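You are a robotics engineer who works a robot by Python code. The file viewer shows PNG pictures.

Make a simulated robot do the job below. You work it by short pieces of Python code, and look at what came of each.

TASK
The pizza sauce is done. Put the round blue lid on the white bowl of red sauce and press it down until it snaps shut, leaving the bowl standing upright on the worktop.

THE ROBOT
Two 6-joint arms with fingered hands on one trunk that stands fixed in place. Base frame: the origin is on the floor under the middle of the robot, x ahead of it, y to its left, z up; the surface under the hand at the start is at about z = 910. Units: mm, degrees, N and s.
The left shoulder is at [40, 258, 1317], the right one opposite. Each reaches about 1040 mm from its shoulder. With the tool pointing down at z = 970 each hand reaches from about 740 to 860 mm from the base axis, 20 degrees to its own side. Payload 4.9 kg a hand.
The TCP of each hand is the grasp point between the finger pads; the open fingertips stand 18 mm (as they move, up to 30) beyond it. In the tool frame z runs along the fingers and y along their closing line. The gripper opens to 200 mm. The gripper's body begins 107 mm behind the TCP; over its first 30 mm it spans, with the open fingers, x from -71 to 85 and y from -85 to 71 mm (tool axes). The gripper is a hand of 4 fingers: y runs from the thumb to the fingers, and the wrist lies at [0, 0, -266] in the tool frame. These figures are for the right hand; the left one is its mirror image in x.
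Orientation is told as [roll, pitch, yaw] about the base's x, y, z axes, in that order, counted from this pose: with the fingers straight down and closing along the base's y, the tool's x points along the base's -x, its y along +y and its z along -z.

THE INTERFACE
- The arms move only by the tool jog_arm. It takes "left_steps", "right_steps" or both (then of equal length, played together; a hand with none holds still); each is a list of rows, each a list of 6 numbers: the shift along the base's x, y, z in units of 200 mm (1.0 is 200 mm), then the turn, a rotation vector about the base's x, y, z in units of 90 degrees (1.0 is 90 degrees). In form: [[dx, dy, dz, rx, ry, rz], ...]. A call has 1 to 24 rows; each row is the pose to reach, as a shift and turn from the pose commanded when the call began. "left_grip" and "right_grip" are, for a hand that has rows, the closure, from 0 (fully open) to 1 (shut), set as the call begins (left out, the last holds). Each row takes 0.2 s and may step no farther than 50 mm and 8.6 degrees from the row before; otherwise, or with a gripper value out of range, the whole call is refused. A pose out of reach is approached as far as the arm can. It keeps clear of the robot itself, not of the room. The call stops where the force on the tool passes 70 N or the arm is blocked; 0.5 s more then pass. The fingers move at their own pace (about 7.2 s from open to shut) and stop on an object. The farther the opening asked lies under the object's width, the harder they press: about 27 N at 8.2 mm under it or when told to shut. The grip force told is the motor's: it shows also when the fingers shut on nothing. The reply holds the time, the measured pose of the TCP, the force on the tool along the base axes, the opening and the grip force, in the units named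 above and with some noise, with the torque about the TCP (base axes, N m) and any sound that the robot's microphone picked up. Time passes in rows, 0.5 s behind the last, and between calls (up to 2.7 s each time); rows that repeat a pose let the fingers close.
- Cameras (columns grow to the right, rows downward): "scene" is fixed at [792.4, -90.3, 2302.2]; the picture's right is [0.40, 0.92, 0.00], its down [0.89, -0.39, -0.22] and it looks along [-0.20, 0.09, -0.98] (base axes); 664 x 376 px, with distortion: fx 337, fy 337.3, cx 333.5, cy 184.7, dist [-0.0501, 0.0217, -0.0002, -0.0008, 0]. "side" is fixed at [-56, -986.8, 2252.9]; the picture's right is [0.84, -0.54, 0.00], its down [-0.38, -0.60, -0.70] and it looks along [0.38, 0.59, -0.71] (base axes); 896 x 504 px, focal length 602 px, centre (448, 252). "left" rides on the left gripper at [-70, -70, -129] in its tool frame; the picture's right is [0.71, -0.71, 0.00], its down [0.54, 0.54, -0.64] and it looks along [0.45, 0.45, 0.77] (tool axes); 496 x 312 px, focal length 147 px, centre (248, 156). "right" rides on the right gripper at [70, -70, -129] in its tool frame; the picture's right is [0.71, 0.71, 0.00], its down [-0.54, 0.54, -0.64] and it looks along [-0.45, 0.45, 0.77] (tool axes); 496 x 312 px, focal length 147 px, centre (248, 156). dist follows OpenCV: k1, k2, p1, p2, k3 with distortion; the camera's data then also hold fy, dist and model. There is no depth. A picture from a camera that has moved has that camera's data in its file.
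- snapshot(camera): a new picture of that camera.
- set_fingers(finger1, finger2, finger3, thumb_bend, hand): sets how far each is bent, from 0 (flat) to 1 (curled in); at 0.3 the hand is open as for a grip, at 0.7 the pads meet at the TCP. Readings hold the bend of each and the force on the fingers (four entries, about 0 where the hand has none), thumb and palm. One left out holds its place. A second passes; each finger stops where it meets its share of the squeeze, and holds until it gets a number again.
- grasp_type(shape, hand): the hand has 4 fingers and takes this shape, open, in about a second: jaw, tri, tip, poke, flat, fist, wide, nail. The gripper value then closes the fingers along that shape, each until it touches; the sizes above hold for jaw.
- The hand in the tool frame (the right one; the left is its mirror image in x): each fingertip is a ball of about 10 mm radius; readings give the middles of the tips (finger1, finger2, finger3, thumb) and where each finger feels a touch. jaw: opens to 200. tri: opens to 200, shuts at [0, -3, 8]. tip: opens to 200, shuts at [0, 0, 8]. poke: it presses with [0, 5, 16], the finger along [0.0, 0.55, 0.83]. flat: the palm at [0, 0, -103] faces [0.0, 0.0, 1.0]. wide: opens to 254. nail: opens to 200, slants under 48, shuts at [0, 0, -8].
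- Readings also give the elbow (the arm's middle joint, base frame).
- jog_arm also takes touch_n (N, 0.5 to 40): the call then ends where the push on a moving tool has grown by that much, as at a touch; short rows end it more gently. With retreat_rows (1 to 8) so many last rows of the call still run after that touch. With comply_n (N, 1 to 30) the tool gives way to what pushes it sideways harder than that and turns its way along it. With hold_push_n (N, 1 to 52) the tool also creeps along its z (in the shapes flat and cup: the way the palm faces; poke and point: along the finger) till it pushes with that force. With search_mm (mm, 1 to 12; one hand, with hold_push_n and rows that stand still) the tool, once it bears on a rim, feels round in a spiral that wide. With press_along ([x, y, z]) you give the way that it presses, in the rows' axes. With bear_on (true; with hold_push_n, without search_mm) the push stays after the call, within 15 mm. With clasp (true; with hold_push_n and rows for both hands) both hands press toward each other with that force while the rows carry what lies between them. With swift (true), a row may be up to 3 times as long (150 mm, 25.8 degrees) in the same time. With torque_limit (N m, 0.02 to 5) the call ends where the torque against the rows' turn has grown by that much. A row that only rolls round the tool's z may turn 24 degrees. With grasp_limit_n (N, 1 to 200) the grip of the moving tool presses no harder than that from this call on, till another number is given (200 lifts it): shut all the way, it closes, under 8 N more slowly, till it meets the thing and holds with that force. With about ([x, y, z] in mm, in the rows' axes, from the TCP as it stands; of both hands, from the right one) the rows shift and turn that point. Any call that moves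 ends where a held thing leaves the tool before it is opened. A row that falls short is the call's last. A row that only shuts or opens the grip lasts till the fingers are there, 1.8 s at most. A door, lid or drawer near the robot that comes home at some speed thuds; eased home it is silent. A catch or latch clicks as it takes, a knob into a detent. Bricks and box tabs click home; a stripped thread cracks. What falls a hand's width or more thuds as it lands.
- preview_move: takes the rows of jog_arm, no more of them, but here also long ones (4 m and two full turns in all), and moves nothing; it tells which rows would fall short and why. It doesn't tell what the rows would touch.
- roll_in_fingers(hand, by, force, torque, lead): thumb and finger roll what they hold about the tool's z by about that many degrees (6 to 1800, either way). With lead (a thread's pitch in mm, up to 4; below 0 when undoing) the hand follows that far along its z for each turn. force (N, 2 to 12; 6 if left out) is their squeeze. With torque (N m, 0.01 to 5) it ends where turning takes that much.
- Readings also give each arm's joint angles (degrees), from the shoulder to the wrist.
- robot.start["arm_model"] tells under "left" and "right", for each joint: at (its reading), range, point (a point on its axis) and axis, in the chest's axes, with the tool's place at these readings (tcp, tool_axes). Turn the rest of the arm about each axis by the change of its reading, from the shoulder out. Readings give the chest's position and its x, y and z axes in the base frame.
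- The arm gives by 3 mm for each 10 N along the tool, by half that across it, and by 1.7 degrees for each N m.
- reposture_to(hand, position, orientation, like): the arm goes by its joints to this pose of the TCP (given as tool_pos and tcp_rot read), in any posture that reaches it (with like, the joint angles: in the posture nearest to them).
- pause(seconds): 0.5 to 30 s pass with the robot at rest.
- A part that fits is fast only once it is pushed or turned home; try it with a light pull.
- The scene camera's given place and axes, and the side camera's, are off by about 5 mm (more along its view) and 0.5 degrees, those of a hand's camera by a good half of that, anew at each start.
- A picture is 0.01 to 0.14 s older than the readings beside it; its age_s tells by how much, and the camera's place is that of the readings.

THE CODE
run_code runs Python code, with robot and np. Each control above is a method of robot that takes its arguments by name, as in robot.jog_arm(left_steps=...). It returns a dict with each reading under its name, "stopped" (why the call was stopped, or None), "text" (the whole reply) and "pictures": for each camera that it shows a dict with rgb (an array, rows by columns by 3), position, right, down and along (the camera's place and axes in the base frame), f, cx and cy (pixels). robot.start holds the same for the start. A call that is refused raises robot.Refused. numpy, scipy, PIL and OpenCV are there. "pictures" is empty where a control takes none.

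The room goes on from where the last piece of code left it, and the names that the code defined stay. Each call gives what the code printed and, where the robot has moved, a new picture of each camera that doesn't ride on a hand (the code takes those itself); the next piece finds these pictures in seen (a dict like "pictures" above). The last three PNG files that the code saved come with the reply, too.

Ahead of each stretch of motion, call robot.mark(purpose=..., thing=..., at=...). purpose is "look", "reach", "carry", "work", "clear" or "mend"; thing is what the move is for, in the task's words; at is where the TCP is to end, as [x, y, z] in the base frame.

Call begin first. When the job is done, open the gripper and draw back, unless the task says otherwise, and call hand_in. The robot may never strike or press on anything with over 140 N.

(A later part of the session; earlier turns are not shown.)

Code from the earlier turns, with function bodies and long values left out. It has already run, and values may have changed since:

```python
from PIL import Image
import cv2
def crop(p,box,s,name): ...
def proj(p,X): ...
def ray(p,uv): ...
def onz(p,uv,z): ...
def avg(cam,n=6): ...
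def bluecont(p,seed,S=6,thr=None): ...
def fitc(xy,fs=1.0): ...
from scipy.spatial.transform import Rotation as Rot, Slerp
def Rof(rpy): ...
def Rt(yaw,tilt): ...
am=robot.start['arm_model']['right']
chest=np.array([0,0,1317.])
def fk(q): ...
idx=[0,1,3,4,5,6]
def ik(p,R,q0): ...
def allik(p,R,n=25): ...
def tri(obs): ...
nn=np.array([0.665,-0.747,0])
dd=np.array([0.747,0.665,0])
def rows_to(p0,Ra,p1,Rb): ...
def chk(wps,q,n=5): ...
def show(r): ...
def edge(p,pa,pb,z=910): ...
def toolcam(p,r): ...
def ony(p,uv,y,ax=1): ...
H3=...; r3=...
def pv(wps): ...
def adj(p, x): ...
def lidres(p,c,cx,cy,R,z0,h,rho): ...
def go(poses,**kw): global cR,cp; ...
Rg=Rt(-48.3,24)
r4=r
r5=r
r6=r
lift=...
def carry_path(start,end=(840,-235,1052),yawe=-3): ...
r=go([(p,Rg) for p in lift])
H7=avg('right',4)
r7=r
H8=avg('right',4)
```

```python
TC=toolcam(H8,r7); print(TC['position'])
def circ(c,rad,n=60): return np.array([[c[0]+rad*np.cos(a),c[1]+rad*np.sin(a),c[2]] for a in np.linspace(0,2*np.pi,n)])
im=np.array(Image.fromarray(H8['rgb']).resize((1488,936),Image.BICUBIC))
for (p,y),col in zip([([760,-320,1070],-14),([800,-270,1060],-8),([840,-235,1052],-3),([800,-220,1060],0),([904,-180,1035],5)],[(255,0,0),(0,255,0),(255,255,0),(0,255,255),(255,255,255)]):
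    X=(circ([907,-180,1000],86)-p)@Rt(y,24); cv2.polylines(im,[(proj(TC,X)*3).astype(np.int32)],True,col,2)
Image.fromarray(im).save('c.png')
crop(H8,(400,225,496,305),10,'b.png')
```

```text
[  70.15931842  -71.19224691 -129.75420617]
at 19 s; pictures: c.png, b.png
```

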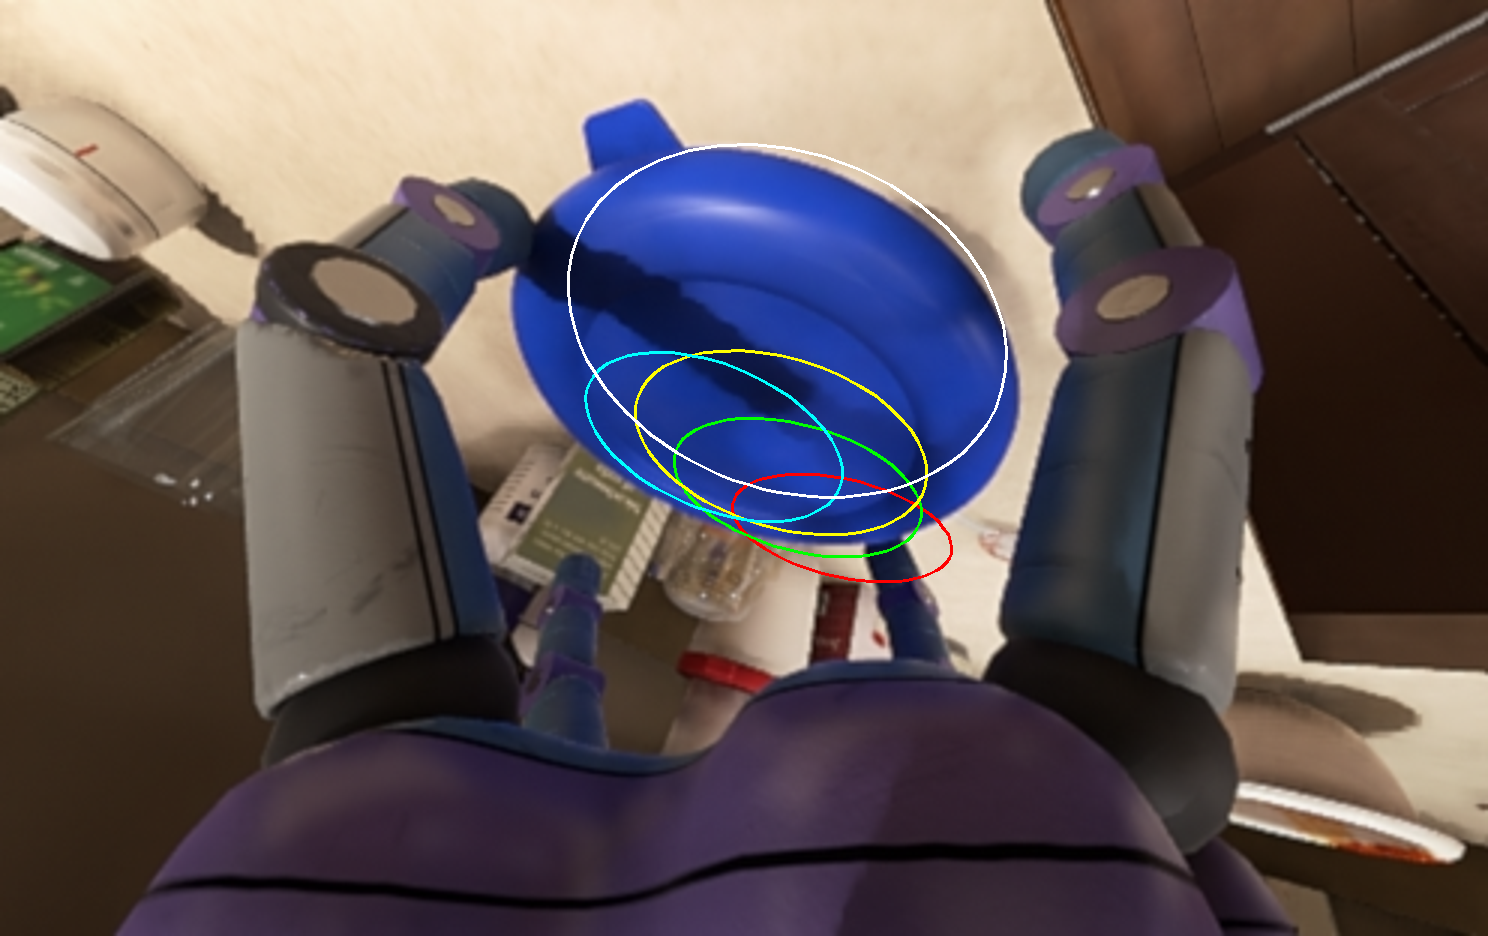

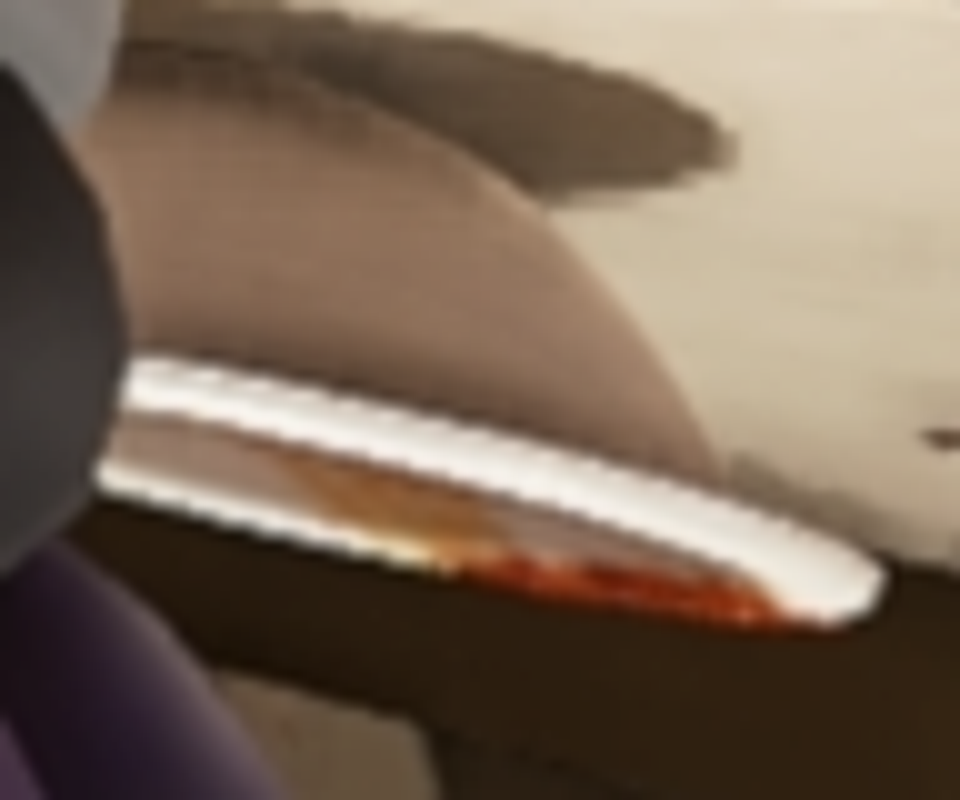

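```python
from scipy.interpolate import PchipInterpolator
def path(W,st):
    W=np.array(W,float); L=np.r_[0,np.cumsum(np.linalg.norm(np.diff(W[:,:3],axis=0),axis=1))]
    st=np.array(st,float); return [(w[:3],w[3],w[4] if len(w)>4 else 24) for w in PchipInterpolator(L,W)(np.cumsum(st)/st.sum()*L[-1])]
B0={c:avg(c,8) for c in ('scene','side')}
pa=path([[524,-612,1002,-48.3],[546,-582,1014,-45],[600,-505,1036,-36],[730,-350,1060,-18],[830,-245,1066,-4],[903,-180,1062,4]],[2,5,9,15,22,30,37, 40,45,45,45,45,45,45,44,38,32,24,15,7])
pv(pa[:7]); pv(pa)
r=go([(p,Rt(y,t)) for p,y,t in pa[:7]])
if r['stopped'] is None and r['right_joint angles'][1]<80 and r['right_finger forces'][4]>4 and r['right_finger forces'][0]<1:
    r=go([(p,Rt(y,t)) for p,y,t in pa[7:]])
H9=avg('right',4); r9=r; crop(H9,(0,0,496,312),3,'c.png')
B1={c:avg(c,8) for c in ('scene','side')}
crop(B1['scene'],(285,268,355,338),14,'a.png'); crop(B1['side'],(530,200,640,310),9,'b.png')
```

```text
every row is in reach
every row is in reach
stopped: None
t: 21.3
right_tool_pos: [587.8, -517.6, 1033.0]
right_tcp_rot: [-0.1, -24.0, -37.9]
right_contact_force: [-0.5, -0.6, -0.8]
right_moment: [0.02, -0.01, 0.02]
right_width: 179.7
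right_gripper_force: 12.9
right_shape: tip
right_bend: [0.27, 0.36, 0.26, 0.33]
right_finger forces: [0.0, 10.9, 0.0, 0.0, 11.8, 0.1]
right_fingertips: [[115.6, 0.1, 5.4], [-1.1, 94.8, 7.9], [-115.1, 0.7, 7.0], [-0.2, -98.4, 9.0]]
right_touch: [-, [0.5, 88.3, 10.9], -, [0.0, -92.4, 11.2]]
right_joint angles: [-30.7, 136.0, 0.0, 108.4, 104.0, -44.0, 1.3]
right_elbow: [207.8, -516.2, 1530.1]
right joints allow a turn about the tool's z of: [160.0, -170.0]
at 21 s; pictures: scene, side, c.png, a.png, b.png
```

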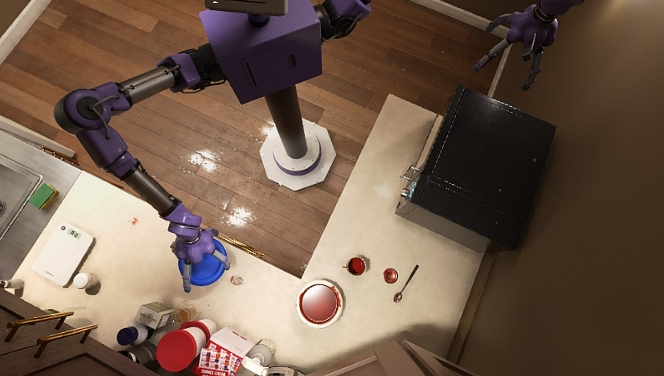

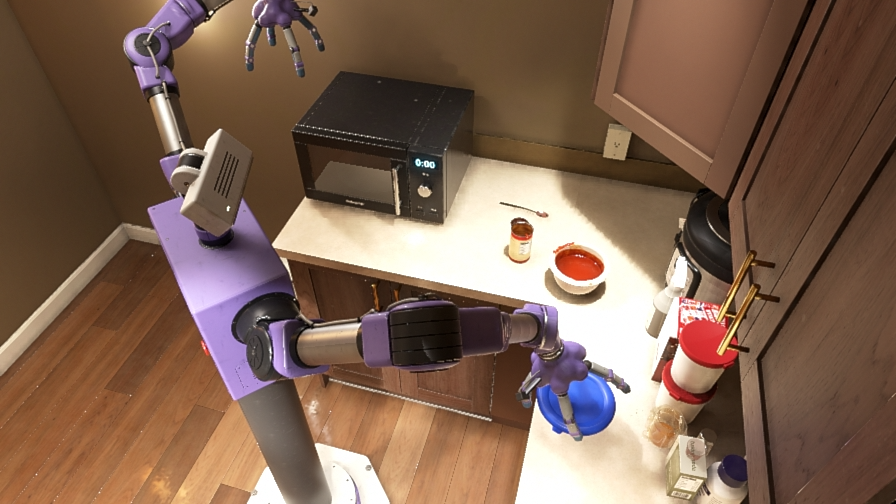

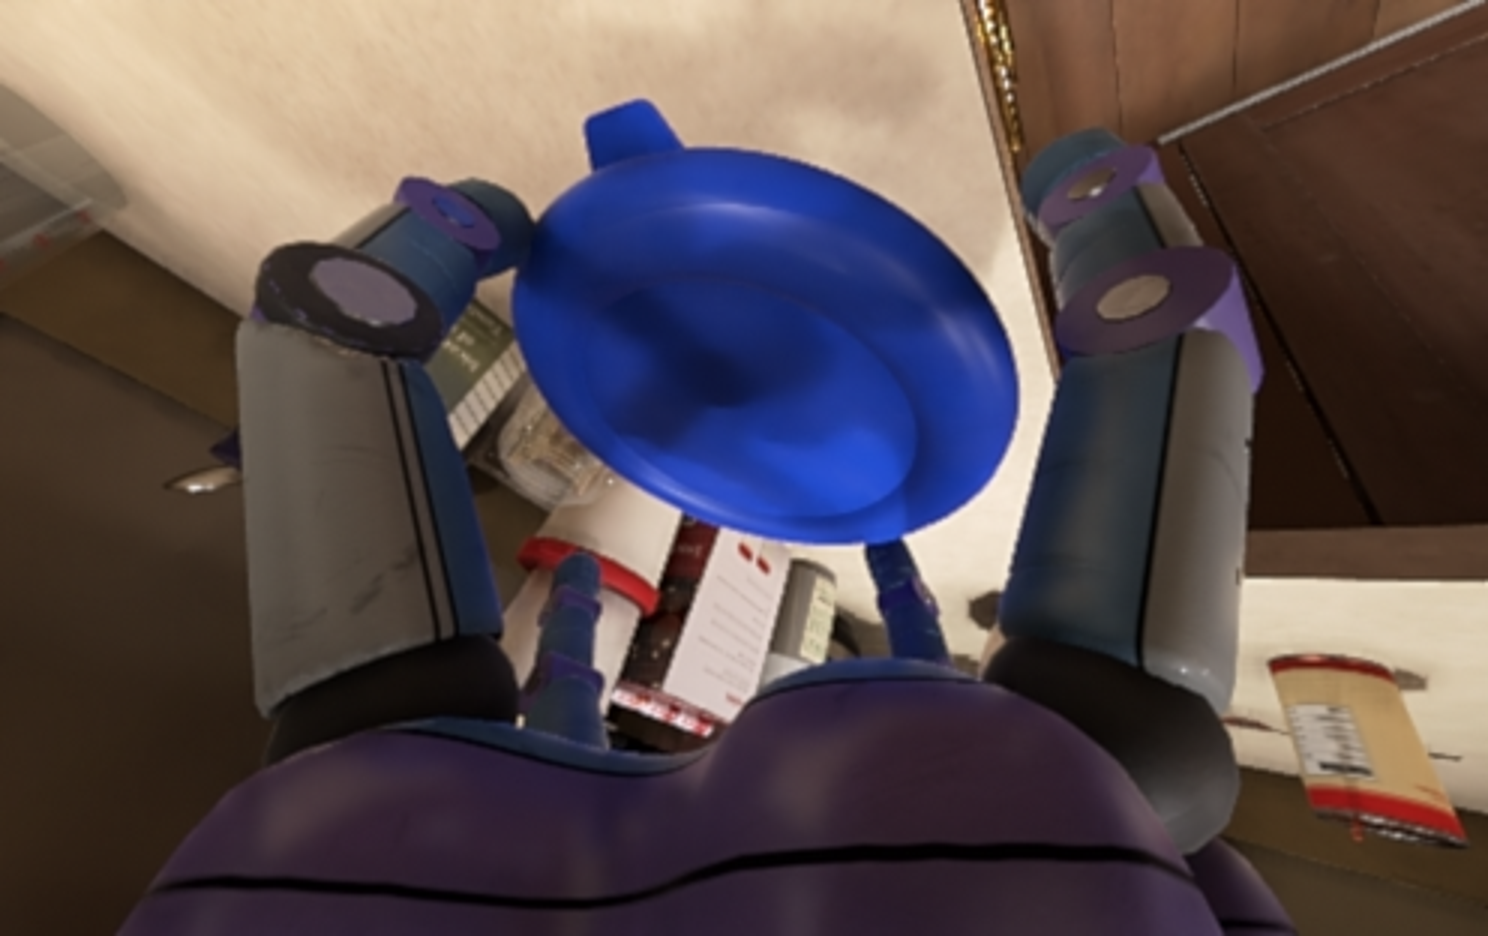

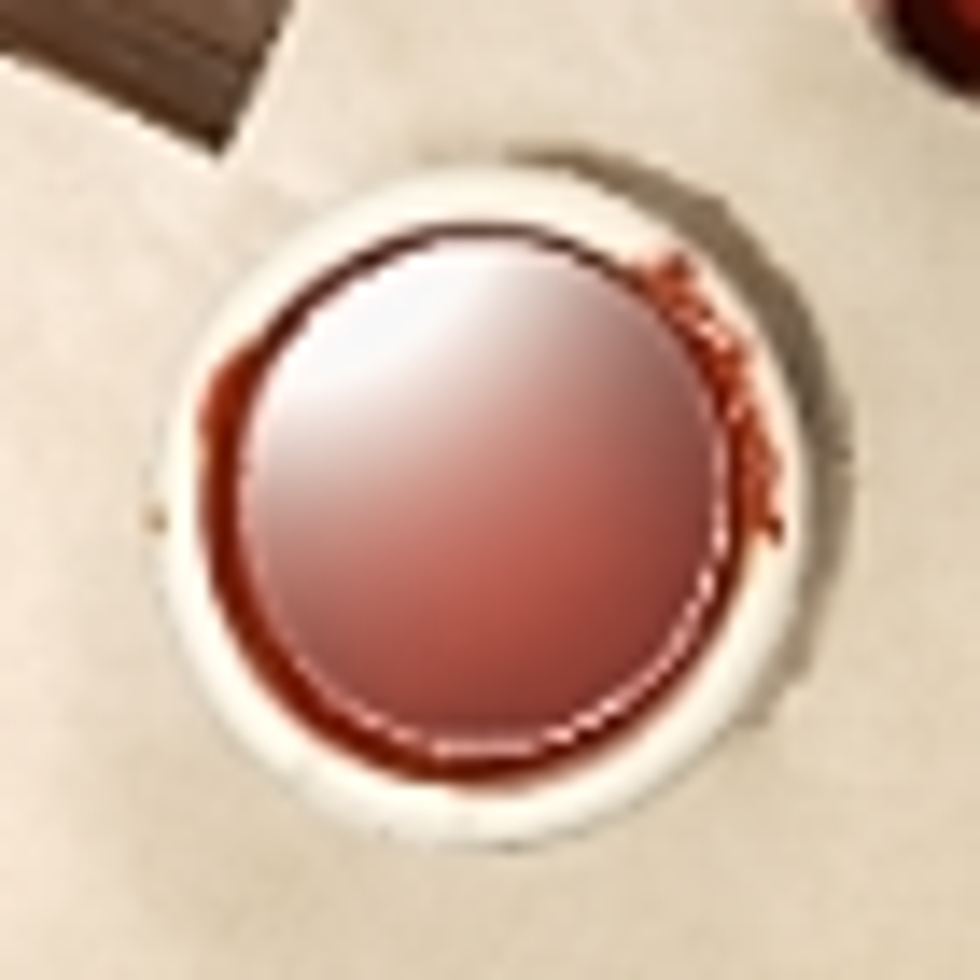

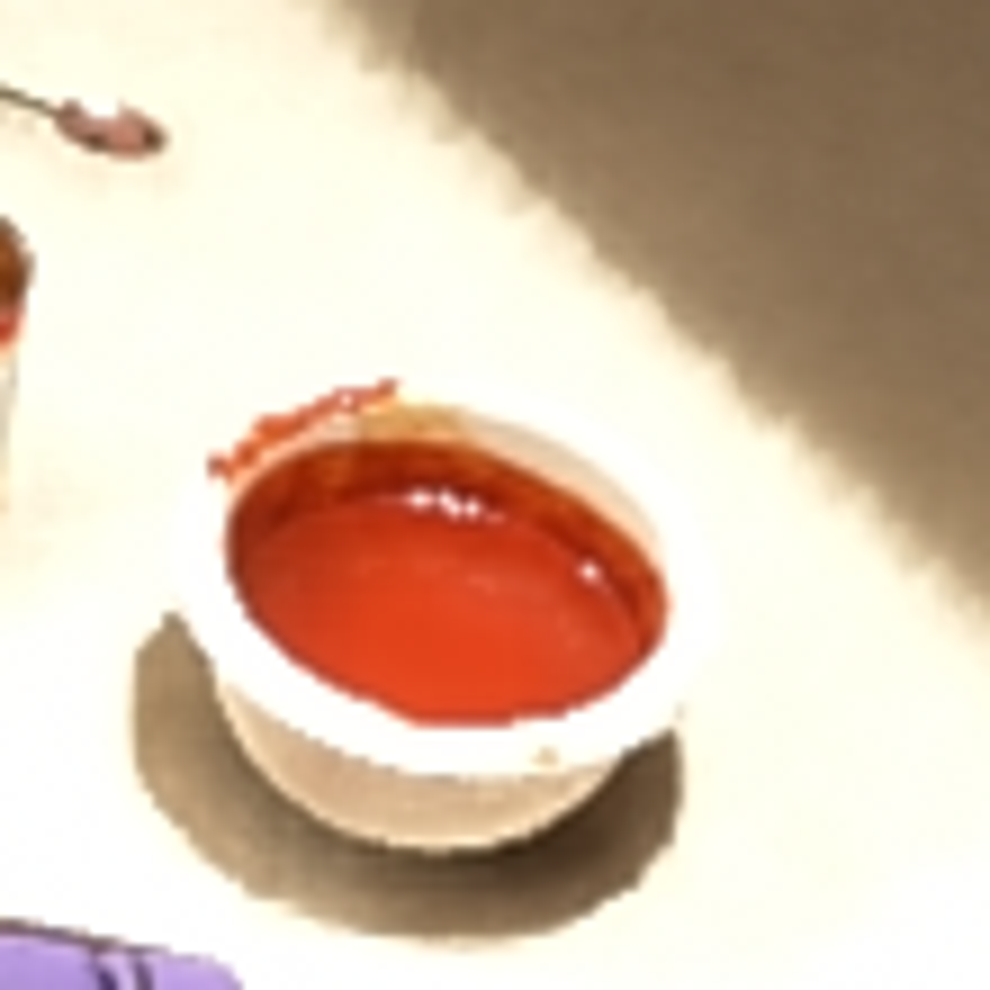

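```python
qs=np.array(r['right_joint angles']); pc=np.array(r['right_tool_pos'])
T=np.array([[126,0,5],[0,108,8],[-126,0,7],[0,-110,8]]); Lc=(circ([0,0,0],92,24)@Rt(0,24))+[0,0,10]; T=np.r_[T,Lc]; up=Rt(0,24).T@[0,0,1]
res=[]
for pt,yaw in (([600,-400,1060],-27),([640,-400,1060],-27),([640,-340,1060],-20),([660,-433,1050],-27),([700,-300,1070],-14),([720,-350,1070],-18),([780,-260,1070],-8),([903,-180,1075],4),([620,-400,1060],-38),([620,-400,1060],-15),([650,-380,1060],-5),([700,-300,1070],5)):
    pt=np.array(pt,float); q1,e=ik(pt,Rt(yaw,24),[38,11,0,92,55,-137,-23]); allt=[];dev=0;tl=0;zz=[]
    for s in np.linspace(0,1,41):
        p,R,pts=fk(qs+(q1-qs)*s); allt+=list(p+T@R.T); u=(pt-pc)/np.linalg.norm(pt-pc); k=np.clip((p-pc)@u,0,np.linalg.norm(pt-pc)); dev=max(dev,np.linalg.norm(p-pc-k*u)); tl=max(tl,np.degrees(np.arccos(min(1,(R@up)[2])))); zz.append(p[2])
    allt=np.array(allt); i=(allt@nn).argmax()
    print(pt,yaw,q1[idx].round(),round(e,1),'nmax',(allt[i]@nn).round(),'d',(allt[i]@dd).round(),'z',allt[i,2].round(),'zmin',allt[:,2].min().round(),round(min(zz)),round(max(zz)),'dev',round(dev),'tilt',round(tl))
# clutter fronts
for nm,uv in (('tea',(566,438)),('tea2',(650,485)),('jar',(705,505)),('canister',(765,548)),('box',(800,592)),('box2',(836,590)),('shaker',(160,205))):
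    X=onz(H3,np.array(uv)/3,910)[0]; print(nm,X.round(),(X@nn).round(),(X@dd).round())
```

```text
[ 600. -400. 1060.] -27 [  26.   23.  115.   89. -164.   14.] 2.1 nmax 907.0 d 34.0 z 1074.0 zmin 952.0 992 1059 dev 109 tilt 8
[ 640. -400. 1060.] -27 [  31.   19.  107.   77. -157.    4.] 0.0 nmax 931.0 d 1.0 z 1076.0 zmin 948.0 996 1060 dev 111 tilt 4
[ 640. -340. 1060.] -20 [  31.    9.  109.   74. -162.   -0.] 0.0 nmax 922.0 d 16.0 z 1069.0 zmin 929.0 975 1060 dev 107 tilt 5
[ 660. -433. 1050.] -27 [  32.   23.  101.   71. -146.   -6.] 0.0 nmax 955.0 d -0.0 z 1082.0 zmin 951.0 1006 1055 dev 122 tilt 2
[ 700. -300. 1070.] -14 [  39.    3.   98.   58. -149.  -18.] 0.0 nmax 961.0 d 11.0 z 1069.0 zmin 919.0 975 1070 dev 122 tilt 3
[ 720. -350. 1070.] -18 [  41.    9.   93.   58. -144.  -19.] 0.0 nmax 986.0 d 2.0 z 1088.0 zmin 935.0 994 1070 dev 143 tilt 6
[ 780. -260. 1070.] -8 [  48.   -2.   80.   43. -132.  -35.] 0.0 nmax 1027.0 d 2.0 z 1087.0 zmin 907.0 969 1079 dev 179 tilt 11
[ 903. -180. 1075.] 4 [ 73.  -6.  33.  28. -98. -59.] 0.0 nmax 1163.0 d -81.0 z 1095.0 zmin 882.0 945 1171 dev 351 tilt 26
[ 620. -400. 1060.] -38 [  29.   16.  109.   76. -164.   18.] 8.5 nmax 923.0 d -2.0 z 1072.0 zmin 938.0 986 1055 dev 116 tilt 4
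[ 620. -400. 1060.] -15 [  28.   26.  111.   85. -152.   -6.] 0.0 nmax 915.0 d 34.0 z 1080.0 zmin 959.0 1004 1060 dev 96 tilt 6
[ 650. -380. 1060.] -5 [  31.   23.  106.   81. -147.  -20.] 0.0 nmax 927.0 d 29.0 z 1083.0 zmin 956.0 1003 1060 dev 97 tilt 4
[ 700. -300. 1070.] 5 [  38.    8.   98.   71. -147.  -33.] 0.0 nmax 951.0 d 24.0 z 1081.0 zmin 934.0 986 1070 dev 111 tilt 4
tea [ 664. -782.  910.] 1026.0 -24.0
tea2 [ 715. -721.  910.] 1014.0 55.0
jar [ 731. -672.  910.] 987.0 99.0
canister [ 795. -620.  910.] 992.0 182.0
box [ 900. -585.  910.] 1036.0 283.0
box2 [ 863. -546.  910.] 982.0 282.0
shaker [ 488. -982.  910.] 1058.0 -288.0
at 21 s; pictures: none, as the robot has not moved
```

```python
pt=np.array([650,-380,1070.]); q1,e=ik(pt,Rt(-5,24),[38,11,0,92,55,-137,-23]); print(q1.round(),e,[q.round() for q in allik(pt,Rt(-5,24),40)[0]])
pv([(pt,-5,24)])
try:
    r=robot.reposture_to(hand='right',position=pt.tolist(),orientation=[0,-24,-5]); show(r); cp=pt; cR=Rt(-5,24)
    H10=avg('right',6); r10=r; crop(H10,(0,0,496,312),3,'c.png'); B2={c:avg(c,8) for c in ('scene','side')}
except robot.Refused as ex: print('refused',ex)
```

```text
[  32.   23.    0.  106.   84. -150.  -18.] 5.088451522022159e-13 [array([  32.,   23.,    0.,  106.,   84., -150.,  -18.]), array([ 32.,  23.,   0., 106., 141., 150.,  39.])]
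right hand would fall short: row 1 (row 1: joint 2 at its end (1 is at the shoulder); short by 73.0 mm and 15.0 degrees; another posture of the arm reaches the last pose)
refused it found no way there; nothing moved
at 21 s; pictures: scene, side
```

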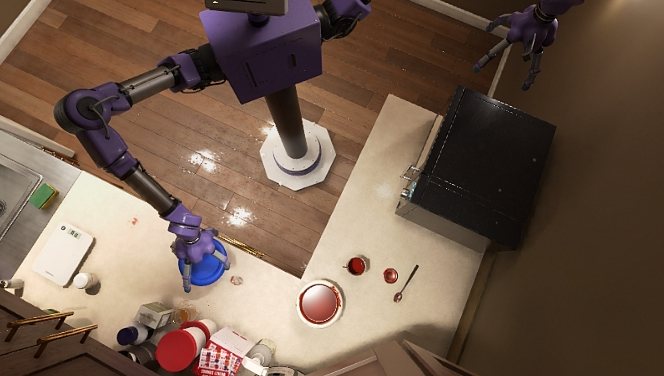

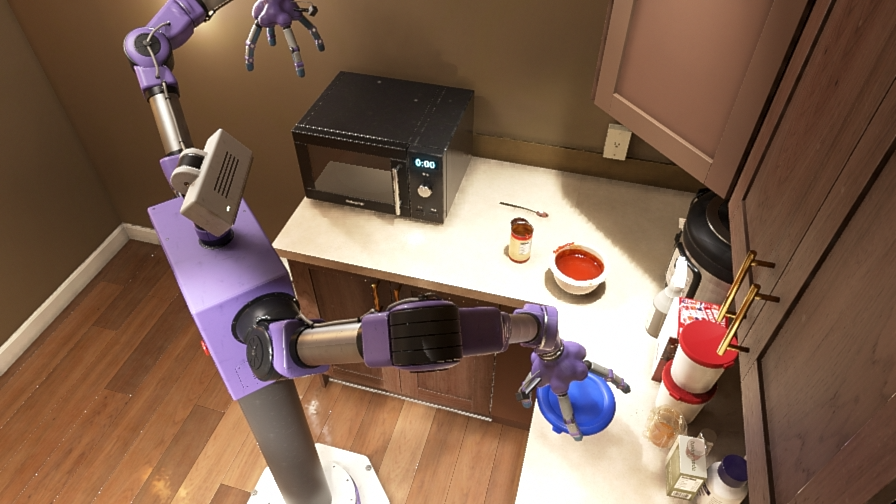

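```python
def simj(pt,yaw,tilt=24):
    pt=np.array(pt,float); q1,e=ik(pt,Rt(yaw,tilt),[30,25,0,100,70,-137,-13]); allt=[];dev=0;tl=0;zz=[]
    for s in np.linspace(0,1,41):
        p,R,pts=fk(qs+(q1-qs)*s); allt+=list(p+T@R.T); u=(pt-pc)/np.linalg.norm(pt-pc); k=np.clip((p-pc)@u,0,np.linalg.norm(pt-pc)); dev=max(dev,np.linalg.norm(p-pc-k*u)); tl=max(tl,np.degrees(np.arccos(min(1,(R@up)[2])))); zz.append(p[2])
    allt=np.array(allt); i=(allt@nn).argmax()
    print(pt,yaw,q1[idx].round(),round(e,1),'nmax',(allt[i]@nn).round(),'d',(allt[i]@dd).round(),'zmin',allt[:,2].min().round(),round(min(zz)),round(max(zz)),'dev',round(dev),'tilt',round(tl)); return q1
for pt,y in (([620,-440,1050],-10),([640,-440,1050],-10),([640,-450,1050],-25),([650,-420,1050],-5),([660,-400,1040],0),([680,-400,1060],0),([630,-470,1050],-30)):
    simj(pt,y); pv([(pt,y,24)])
```

```text
[ 620. -440. 1050.] -10 [  25.   36.  109.   86. -137.  -19.] 0.0 nmax 921.0 d 38.0 zmin 969.0 1019 1050 dev 91 tilt 3
every row is in reach
[ 640. -440. 1050.] -10 [  28.   33.  105.   82. -137.  -22.] 0.0 nmax 934.0 d 29.0 zmin 967.0 1018 1053 dev 100 tilt 2
every row is in reach
[ 640. -450. 1050.] -25 [  29.   29.  105.   77. -144.   -6.] 0.0 nmax 941.0 d 7.0 zmin 960.0 1013 1053 dev 112 tilt 2
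right hand would fall short: row 1 (row 1: joint 2 at its end (1 is at the shoulder); short by 24.0 mm and 3.0 degrees; another posture of the arm reaches the last pose)
[ 650. -420. 1050.] -5 [  29.   30.  104.   82. -138.  -26.] 0.0 nmax 935.0 d 32.0 zmin 962.0 1014 1053 dev 100 tilt 3
right hand would fall short: row 1 (row 1: joint 2 at its end (1 is at the shoulder); short by 23.0 mm and 5.0 degrees; another posture of the arm reaches the last pose)
[ 660. -400. 1040.] 0 [  30.   27.  103.   79. -137.  -33.] 0.0 nmax 938.0 d 35.0 zmin 951.0 1003 1052 dev 100 tilt 2
right hand would fall short: row 1 (row 1: joint 2 at its end (1 is at the shoulder); short by 49.0 mm and 13.0 degrees; another posture of the arm reaches the last pose)
[ 680. -400. 1060.] 0 [  34.   24.   99.   79. -139.  -33.] 0.0 nmax 952.0 d 28.0 zmin 962.0 1015 1061 dev 112 tilt 3
right hand would fall short: row 1 (row 1: joint 2 at its end (1 is at the shoulder); short by 68.0 mm and 16.0 degrees; another posture of the arm reaches the last pose)
[ 630. -470. 1050.] -30 [  28.   32.  105.   79. -145.   -1.] 0.0 nmax 941.0 d -0.0 zmin 964.0 1017 1054 dev 115 tilt 2
right hand would fall short: row 1 (row 1: joint 2 at its end (1 is at the shoulder); short by 8.0 mm and 1.0 degrees; another posture of the arm reaches the last pose)
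at 21 s; pictures: scene, side
```

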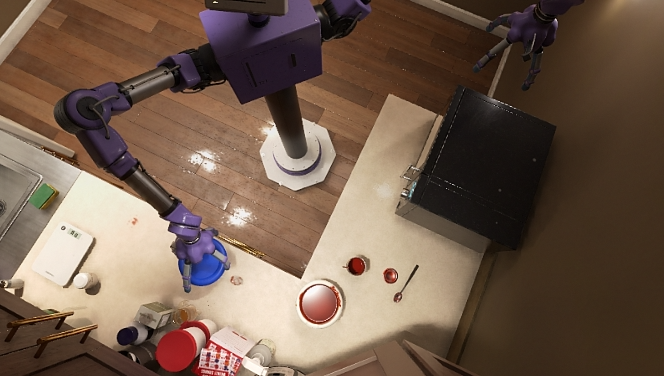

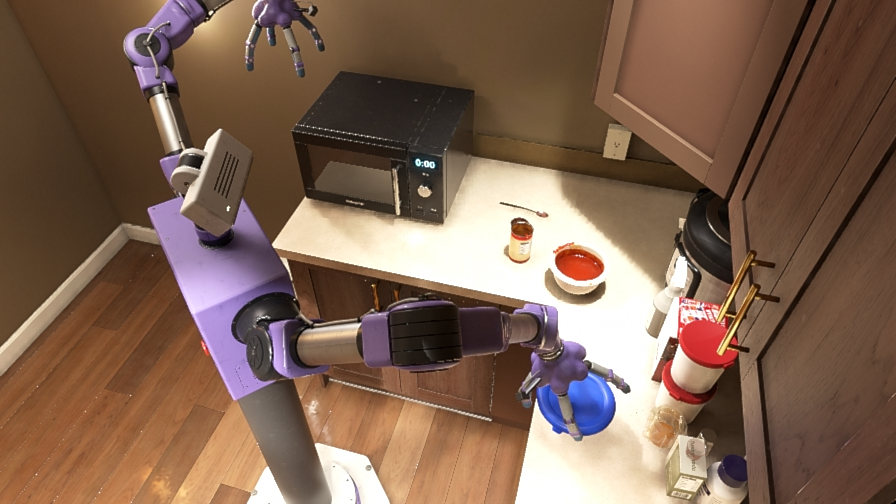

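```python
def tryrep(pt,y):
    global r,cp,cR
    q1=simj(pt,y)
    try:
        r=robot.reposture_to(hand='right',position=list(pt),orientation=[0,-24,y],like=[float(v) for v in q1]); show(r); cp=np.array(pt,float); cR=Rt(y,24); return True
    except robot.Refused as ex: print('refused',ex); return False
if tryrep([650,-420,1050],-5):
    H10=avg('right',6); r10=r; crop(H10,(0,0,496,312),3,'c.png'); B2={c:avg(c,8) for c in ('scene','side')}
```

```text
[ 650. -420. 1050.] -5 [  29.   30.  104.   82. -138.  -26.] 0.0 nmax 935.0 d 32.0 zmin 962.0 1014 1053 dev 100 tilt 3
stopped: None
t: 28.8
right_tool_pos: [647.3, -421.3, 1050.8]
right_tcp_rot: [1.4, -25.1, -5.2]
right_contact_force: [0.4, 0.6, -0.5]
right_moment: [0.02, -0.01, -0.02]
right_width: 179.7
right_gripper_force: 14.3
right_shape: tip
right_bend: [0.27, 0.36, 0.26, 0.33]
right_finger forces: [0.1, 11.1, 0.1, 0.0, 11.9, 0.1]
right_fingertips: [[115.6, 0.1, 5.4], [0.1, 94.6, 8.2], [-115.1, 0.7, 7.0], [-0.2, -98.4, 9.0]]
right_touch: [-, [-0.4, 88.1, 11.3], -, [0.4, -92.0, 10.7]]
right_joint angles: [-33.9, 147.9, 0.0, 105.1, 129.7, -23.3, -53.2]
right_elbow: [247.6, -455.1, 1559.3]
at 29 s; pictures: scene, side, c.png
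```

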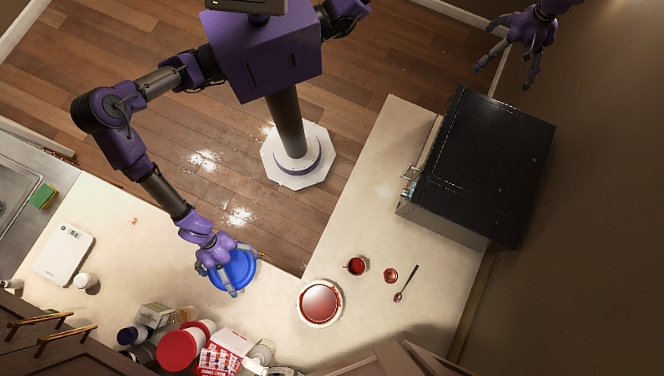

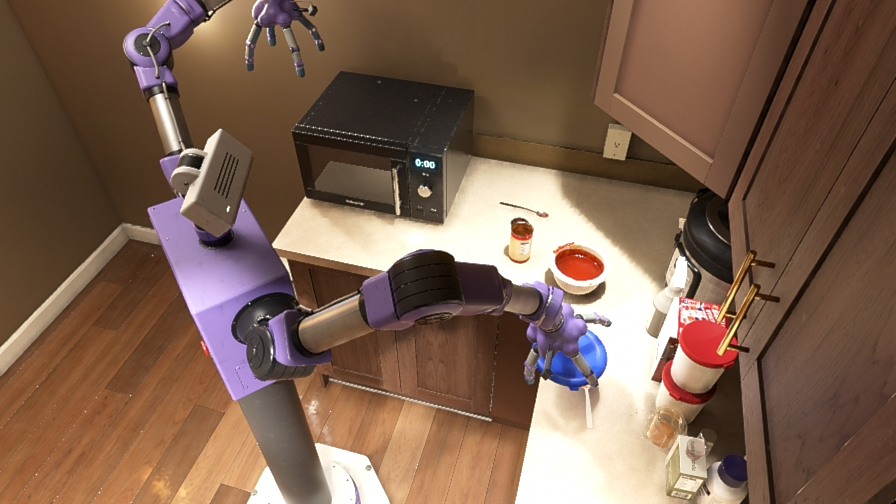

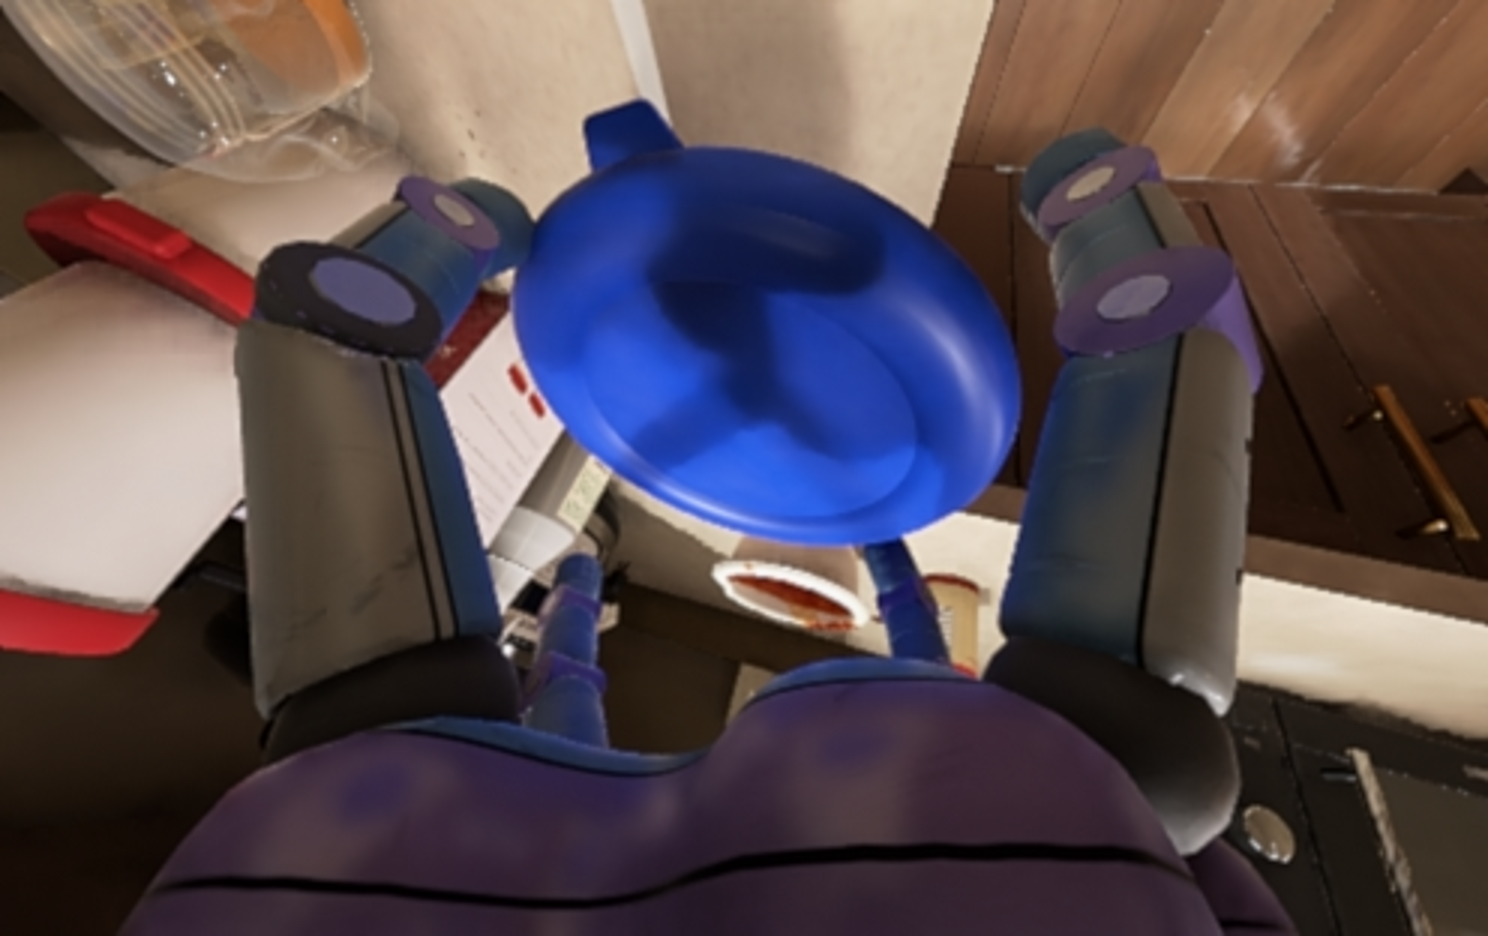

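```python
for rr in (r3,r4,r5,r7,r9,r10):
    p,R,_=fk(rr['right_joint angles']); print((p-rr['right_tool_pos']).round(1),np.degrees(Rot.from_matrix(R@Rof(rr['right_tcp_rot']).T).as_rotvec()).round(1))
AX=[np.array(a)/max(np.linalg.norm(a),1e-9) for a in am['axis']]; PT=[np.array(p) for p in am['point']]; TA=np.array(am['tool_axes']).T
def rod(a,t):
    K=np.array([[0,-a[2],a[1]],[a[2],0,-a[0]],[-a[1],a[0],0]]); return np.eye(3)+np.sin(t)*K+(1-np.cos(t))*K@K
def fkj(x):
    R=np.eye(3);t=np.zeros(3);As=[];Ps=[]
    for k,i in enumerate(idx):
        As.append(R@AX[i]);Ps.append(R@PT[i]+t); Q=rod(AX[i],x[k]-np.radians(am['at'][i])); t=t+R@(PT[i]-Q@PT[i]); R=R@Q
    p=R@am['tcp']+t; As=np.array(As); J=np.r_[np.cross(As,p-np.array(Ps)).T/1000,As.T]
    return p+chest,R@TA,J
# fold surface: wrist positions at j2=90
F=np.array([fk([0,90,0,j4,0,0,0])[2][5] for j4 in np.linspace(60,144,400)]); Frho=np.hypot(F[:,0]-40,F[:,2]-1317); Fy=F[:,1]
cc,_=fitc(np.c_[Frho,Fy]); print('torus',cc)
def depth(p,R):
    w=np.array(p)-265.8*R[:,2]; return np.hypot(np.hypot(w[0]-40,w[2]-1317)-cc[0],w[1]-cc[1])-cc[2]
print([depth([524,-612,z],Rg).round(1) for z in (990,998,1002,1010,1030)],depth(r7['right_tool_pos'],Rof(r7['right_tcp_rot'])))
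def simc(x0,poses,lam,nit,kb,rest,wo=0.3):
    x=np.radians(np.array(x0,float)); out=[]; pp,RR,_=fkj(x)
    for p1,R1 in poses:
        rv=cv2.Rodrigues(R1@RR.T)[0].ravel()
        for s in (.5,1):
            pt=pp+(p1-pp)*s; Rr=cv2.Rodrigues(rv*s)[0]@RR
            for it in range(nit):
                p,R,J=fkj(x); e=np.r_[(pt-p)/1000,wo*cv2.Rodrigues(Rr@R.T)[0].ravel()]; J[3:]*=wo
                Jp=J.T@np.linalg.inv(J@J.T+lam**2*np.eye(6)); dx=Jp@e+(np.eye(6)-Jp@J)@(kb/nit*(np.radians(rest)-x))
                x=x+dx*min(1,.15/np.abs(dx).max())
        pp,RR=np.array(p1,float),R1; out.append(np.degrees(x[1]))
    return np.array(out)
rest=np.array(am['at'])[idx]
models=[(l,n,k) for l in (.01,.03,.06) for n in (5,25) for k in (0,.005,.02,.05)]
hist=[(np.array(p,float),Rg) for p in lift+[lift[-1]]*2]+[(p,Rt(y,t)) for p,y,t in pa[:7]]
for m in models: o=simc(np.array(r6['right_joint angles'])[idx],hist,*m,rest); print(m,o[[9,-1]].round(1))
```

```text
[-0.6  0.4 -0.5] [0.  0.  0.1]
[ 0.2  0.2 -0.2] [0.1 0.  0.1]
[-0.6 -0.2 -1.1] [-0.1 -0.1 -0.2]
[-0.3 -0.2  1.1] [-0.1 -0.1 -0.1]
[ 0.8 -0.5 -1.4] [0.1 0.1 0.1]
[ 0.6 -0.6 -0.1] [ 0.   0.1 -0.1]
torus [  32.80988869 -631.27536129  399.10024274]
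[np.float64(1.4), np.float64(-0.1), np.float64(-0.8), np.float64(-2.1), np.float64(-4.6)] 0.5942441633137605
(0.01, 5, 0) [ 90.  135.9]
(0.01, 5, 0.005) [ 90.2 135.9]
(0.01, 5, 0.02) [ 90.6 135.9]
(0.01, 5, 0.05) [ 91.5 135.9]
code28:28: RuntimeWarning: divide by zero encountered in scalar divide
  x=x+dx*min(1,.15/np.abs(dx).max())
(0.01, 25, 0) [ 90.  135.9]
(0.01, 25, 0.005) [ 90.  135.9]
(0.01, 25, 0.02) [ 90.1 135.9]
(0.01, 25, 0.05) [ 90.3 135.9]
(0.03, 5, 0) [ 90.8 135.9]
(0.03, 5, 0.005) [ 91.7 135.9]
(0.03, 5, 0.02) [ 93.5 135.9]
(0.03, 5, 0.05) [ 95.4 135.8]
(0.03, 25, 0) [ 90.  135.9]
(0.03, 25, 0.005) [ 90.3 135.9]
(0.03, 25, 0.02) [ 91.1 135.9]
(0.03, 25, 0.05) [ 92.3 135.9]
(0.06, 5, 0) [ 93.4 135.9]
(0.06, 5, 0.005) [ 94.5 135.8]
(0.06, 5, 0.02) [ 96.7 135.8]
(0.06, 5, 0.05) [ 99.2 135.6]
(0.06, 25, 0) [ 90.6 135.9]
(0.06, 25, 0.005) [ 91.4 135.9]
(0.06, 25, 0.02) [ 93.1 135.9]
(0.06, 25, 0.05) [ 94.9 135.8]
at 29 s; pictures: none, as the robot has not moved
```

```python
import warnings; warnings.filterwarnings('ignore')
def wpose(dep,z,tilt,yaw=-5,phi=23):
    rho=cc[0]+(cc[2]+dep)*np.cos(np.radians(phi)); y=cc[1]+(cc[2]+dep)*np.sin(np.radians(phi))
    w=np.array([40+np.sqrt(rho**2-(z-1317)**2),y,z]); R=Rt(yaw,tilt); return w+265.8*R[:,2],R
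w0=cp-265.8*cR[:,2]; print(w0,depth(cp,cR),np.degrees(np.arctan2(w0[1]-cc[1],np.hypot(w0[0]-40,w0[2]-1317)-cc[0])))
deps=[105,85,60,38,20,8,2,-1,-2,-2,-2,-1.5,0,4,11,20,30]
V={}
V['notilt']=[wpose(d,z,24,phi=25) for d,z in zip(deps,[1302,1320,1342,1362,1377,1385,1386,1380,1365,1342,1315,1290,1272,1262,1258,1258,1260])]
V['tilt']=[wpose(d,z,t,phi=25) for d,z,t in zip(deps,[1300,1314,1330,1345,1356,1362,1362,1357,1345,1326,1304,1283,1267,1257,1252,1252,1254],[23.5,22.5,21,19.5,18.5,18,18,18.5,20.5,24,28,32,35,37,38,38,37])]
x0=np.array(r['right_joint angles'])[idx]
for k,ps in V.items():
    allt=np.concatenate([p+T@R.T for p,R in ps]); print(k,'nmax',(allt@nn).max().round(),'zmin',allt[:,2].min().round(),[p.round().tolist() for p,R in ps][::2])
    for m in models: print('  ',m,simc(x0,ps,*m,rest)[5:].round())
    print(robot.preview_move(right_steps=[rows_to(cp,cR,p,R) for p,R in ps+[([700,-380,1060],Rt(-5,28)),([903,-180,1062],Rt(4,24))]])['text'])
```

```text
[ 542.30079374 -410.57754038 1292.82038264] 120.2028719701288 25.14993174148784
notilt nmax 838.0 zmin 959.0 [[637.0, -428.0, 1059.0], [596.0, -447.0, 1099.0], [556.0, -464.0, 1134.0], [538.0, -471.0, 1143.0], [537.0, -473.0, 1122.0], [540.0, -473.0, 1072.0], [540.0, -472.0, 1029.0], [548.0, -467.0, 1015.0], [566.0, -459.0, 1017.0]]
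   (0.01, 5, 0) [107.  98.  90.  90.  90.  90.  90.  89.  78.  70.  64.  58.]
   (0.01, 5, 0.005) [107.  99.  91.  90.  90.  90.  90.  90.  78.  70.  64.  58.]
   (0.01, 5, 0.02) [107.  99.  91.  90.  90.  90.  90.  91. 102. 110. 116. 122.]
   (0.01, 5, 0.05) [107.  99.  92.  91.  91.  91.  91.  93. 102. 110. 116. 122.]
   (0.01, 25, 0) [107.  98.  90.  90.  90.  90.  90.  89.  78.  70.  64.  58.]
   (0.01, 25, 0.005) [107.  98.  90.  90.  90.  90.  90.  90.  78.  70.  64.  58.]
   (0.01, 25, 0.02) [107.  98.  90.  90.  90.  90.  90.  91. 102. 110. 116. 122.]
   (0.01, 25, 0.05) [107.  99.  90.  90.  90.  90.  90.  92. 102. 110. 116. 122.]
   (0.03, 5, 0) [107. 100.  95.  91.  89.  88.  88.  87.  81.  70.  64.  58.]
   (0.03, 5, 0.005) [107. 100.  95.  92.  90.  89.  89.  88.  83.  71.  64.  58.]
   (0.03, 5, 0.02) [107. 101.  96.  93.  92.  91.  91.  92.  99. 110. 116. 122.]
   (0.03, 5, 0.05) [107. 101.  97.  95.  95.  94.  95.  97. 103. 110. 117. 122.]
   (0.03, 25, 0) [107.  99.  91.  90.  90.  90.  90.  89.  78.  70.  64.  58.]
   (0.03, 25, 0.005) [107.  99.  92.  90.  90.  90.  90.  89.  78.  70.  64.  58.]
   (0.03, 25, 0.02) [107.  99.  92.  91.  91.  91.  91.  92. 102. 110. 116. 122.]
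   (0.03, 25, 0.05) [107.  99.  93.  92.  91.  91.  92.  94. 102. 110. 116. 122.]
   (0.06, 5, 0) [109. 103.  99.  95.  92.  90.  88.  86.  84.  76.  65.  58.]
   (0.06, 5, 0.005) [109. 103.  99.  96.  93.  91.  90.  89.  88.  83.  68.  58.]
   (0.06, 5, 0.02) [109. 104. 100.  98.  96.  95.  94.  95.  98. 107. 116. 122.]
   (0.06, 5, 0.05) [109. 105. 102. 100.  99.  99.  99. 100. 104. 110. 117. 122.]
   (0.06, 25, 0) [107. 100.  94.  91.  89.  89.  88.  87.  80.  70.  64.  58.]
   (0.06, 25, 0.005) [107. 100.  94.  91.  90.  89.  89.  89.  82.  70.  64.  58.]
   (0.06, 25, 0.02) [107. 100.  95.  93.  92.  91.  91.  92. 101. 110. 116. 122.]
   (0.06, 25, 0.05) [107. 101.  97.  95.  94.  94.  94.  96. 103. 110. 117. 122.]
right hand would fall short: row 9 (row 9: the arm can't take that pose from this posture; short by 8.0 mm and 0.0 degrees; another posture of the arm reaches the last pose)
right fingertips at the last pose, as now bent (base frame): [[801.0, -187.0, 1010.0], [900.0, -85.0, 1055.0], [1011.0, -172.0, 1102.0], [914.0, -279.0, 1054.0]]
tilt nmax 851.0 zmin 961.0 [[635.0, -427.0, 1056.0], [584.0, -446.0, 1082.0], [535.0, -462.0, 1104.0], [516.0, -469.0, 1109.0], [524.0, -472.0, 1096.0], [557.0, -474.0, 1069.0], [583.0, -476.0, 1049.0], [602.0, -472.0, 1043.0], [616.0, -464.0, 1042.0]]
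   (0.01, 5, 0) [107.  99.  90.  90.  90.  90.  90.  89.  78.  70.  64.  58.]
   (0.01, 5, 0.005) [107.  99.  91.  90.  90.  90.  90.  89.  78.  70.  64.  58.]
   (0.01, 5, 0.02) [107.  99.  91.  90.  90.  90.  90.  91. 102. 110. 116. 122.]
   (0.01, 5, 0.05) [107.  99.  92.  91.  91.  91.  91.  94. 102. 110. 116. 122.]
   (0.01, 25, 0) [107.  98.  90.  90.  90.  90.  90.  89.  78.  70.  64.  58.]
   (0.01, 25, 0.005) [107.  98.  90.  90.  90.  90.  90.  89.  78.  70.  64.  58.]
   (0.01, 25, 0.02) [107.  98.  90.  90.  90.  90.  90.  91. 102. 110. 116. 122.]
   (0.01, 25, 0.05) [107.  99.  90.  90.  90.  90.  90.  92. 102. 110. 116. 122.]
   (0.03, 5, 0) [107. 100.  95.  91.  88.  88.  87.  86.  79.  70.  64.  58.]
   (0.03, 5, 0.005) [107. 100.  95.  91.  89.  88.  88.  87.  80.  70.  64.  58.]
   (0.03, 5, 0.02) [107. 101.  96.  93.  91.  91.  91.  91.  98. 110. 117. 122.]
   (0.03, 5, 0.05) [107. 101.  97.  95.  94.  94.  95.  97. 103. 110. 117. 122.]
   (0.03, 25, 0) [107.  99.  91.  90.  90.  90.  90.  88.  78.  70.  64.  58.]
   (0.03, 25, 0.005) [107.  99.  92.  90.  90.  90.  90.  89.  78.  70.  64.  58.]
   (0.03, 25, 0.02) [107.  99.  92.  91.  90.  90.  91.  91. 102. 110. 116. 122.]
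   (0.03, 25, 0.05) [107.  99.  93.  92.  91.  91.  92.  94. 102. 110. 117. 122.]
   (0.06, 5, 0) [109. 103.  99.  95.  91.  88.  85.  84.  80.  73.  64.  58.]
   (0.06, 5, 0.005) [109. 103.  99.  96.  92.  89.  87.  86.  83.  75.  64.  58.]
   (0.06, 5, 0.02) [109. 104. 100.  97.  95.  93.  93.  93.  97. 107. 117. 122.]
   (0.06, 5, 0.05) [109. 105. 102. 100.  99.  98.  99. 101. 105. 111. 117. 123.]
   (0.06, 25, 0) [107. 100.  94.  91.  89.  88.  88.  87.  79.  70.  64.  58.]
   (0.06, 25, 0.005) [107. 100.  94.  91.  89.  89.  89.  88.  79.  70.  64.  58.]
   (0.06, 25, 0.02) [107. 100.  95.  93.  91.  91.  91.  91. 100. 110. 117. 122.]
   (0.06, 25, 0.05) [107. 101.  97.  95.  94.  94.  94.  97. 103. 110. 117. 122.]
right hand would fall short: row 9 (row 9: the arm can't take that pose from this posture; short by 6.0 mm and 1.0 degrees; another posture of the arm reaches the last pose)
right fingertips at the last pose, as now bent (base frame): [[801.0, -187.0, 1010.0], [900.0, -85.0, 1055.0], [1011.0, -172.0, 1102.0], [914.0, -279.0, 1054.0]]
at 29 s; pictures: scene, side
```

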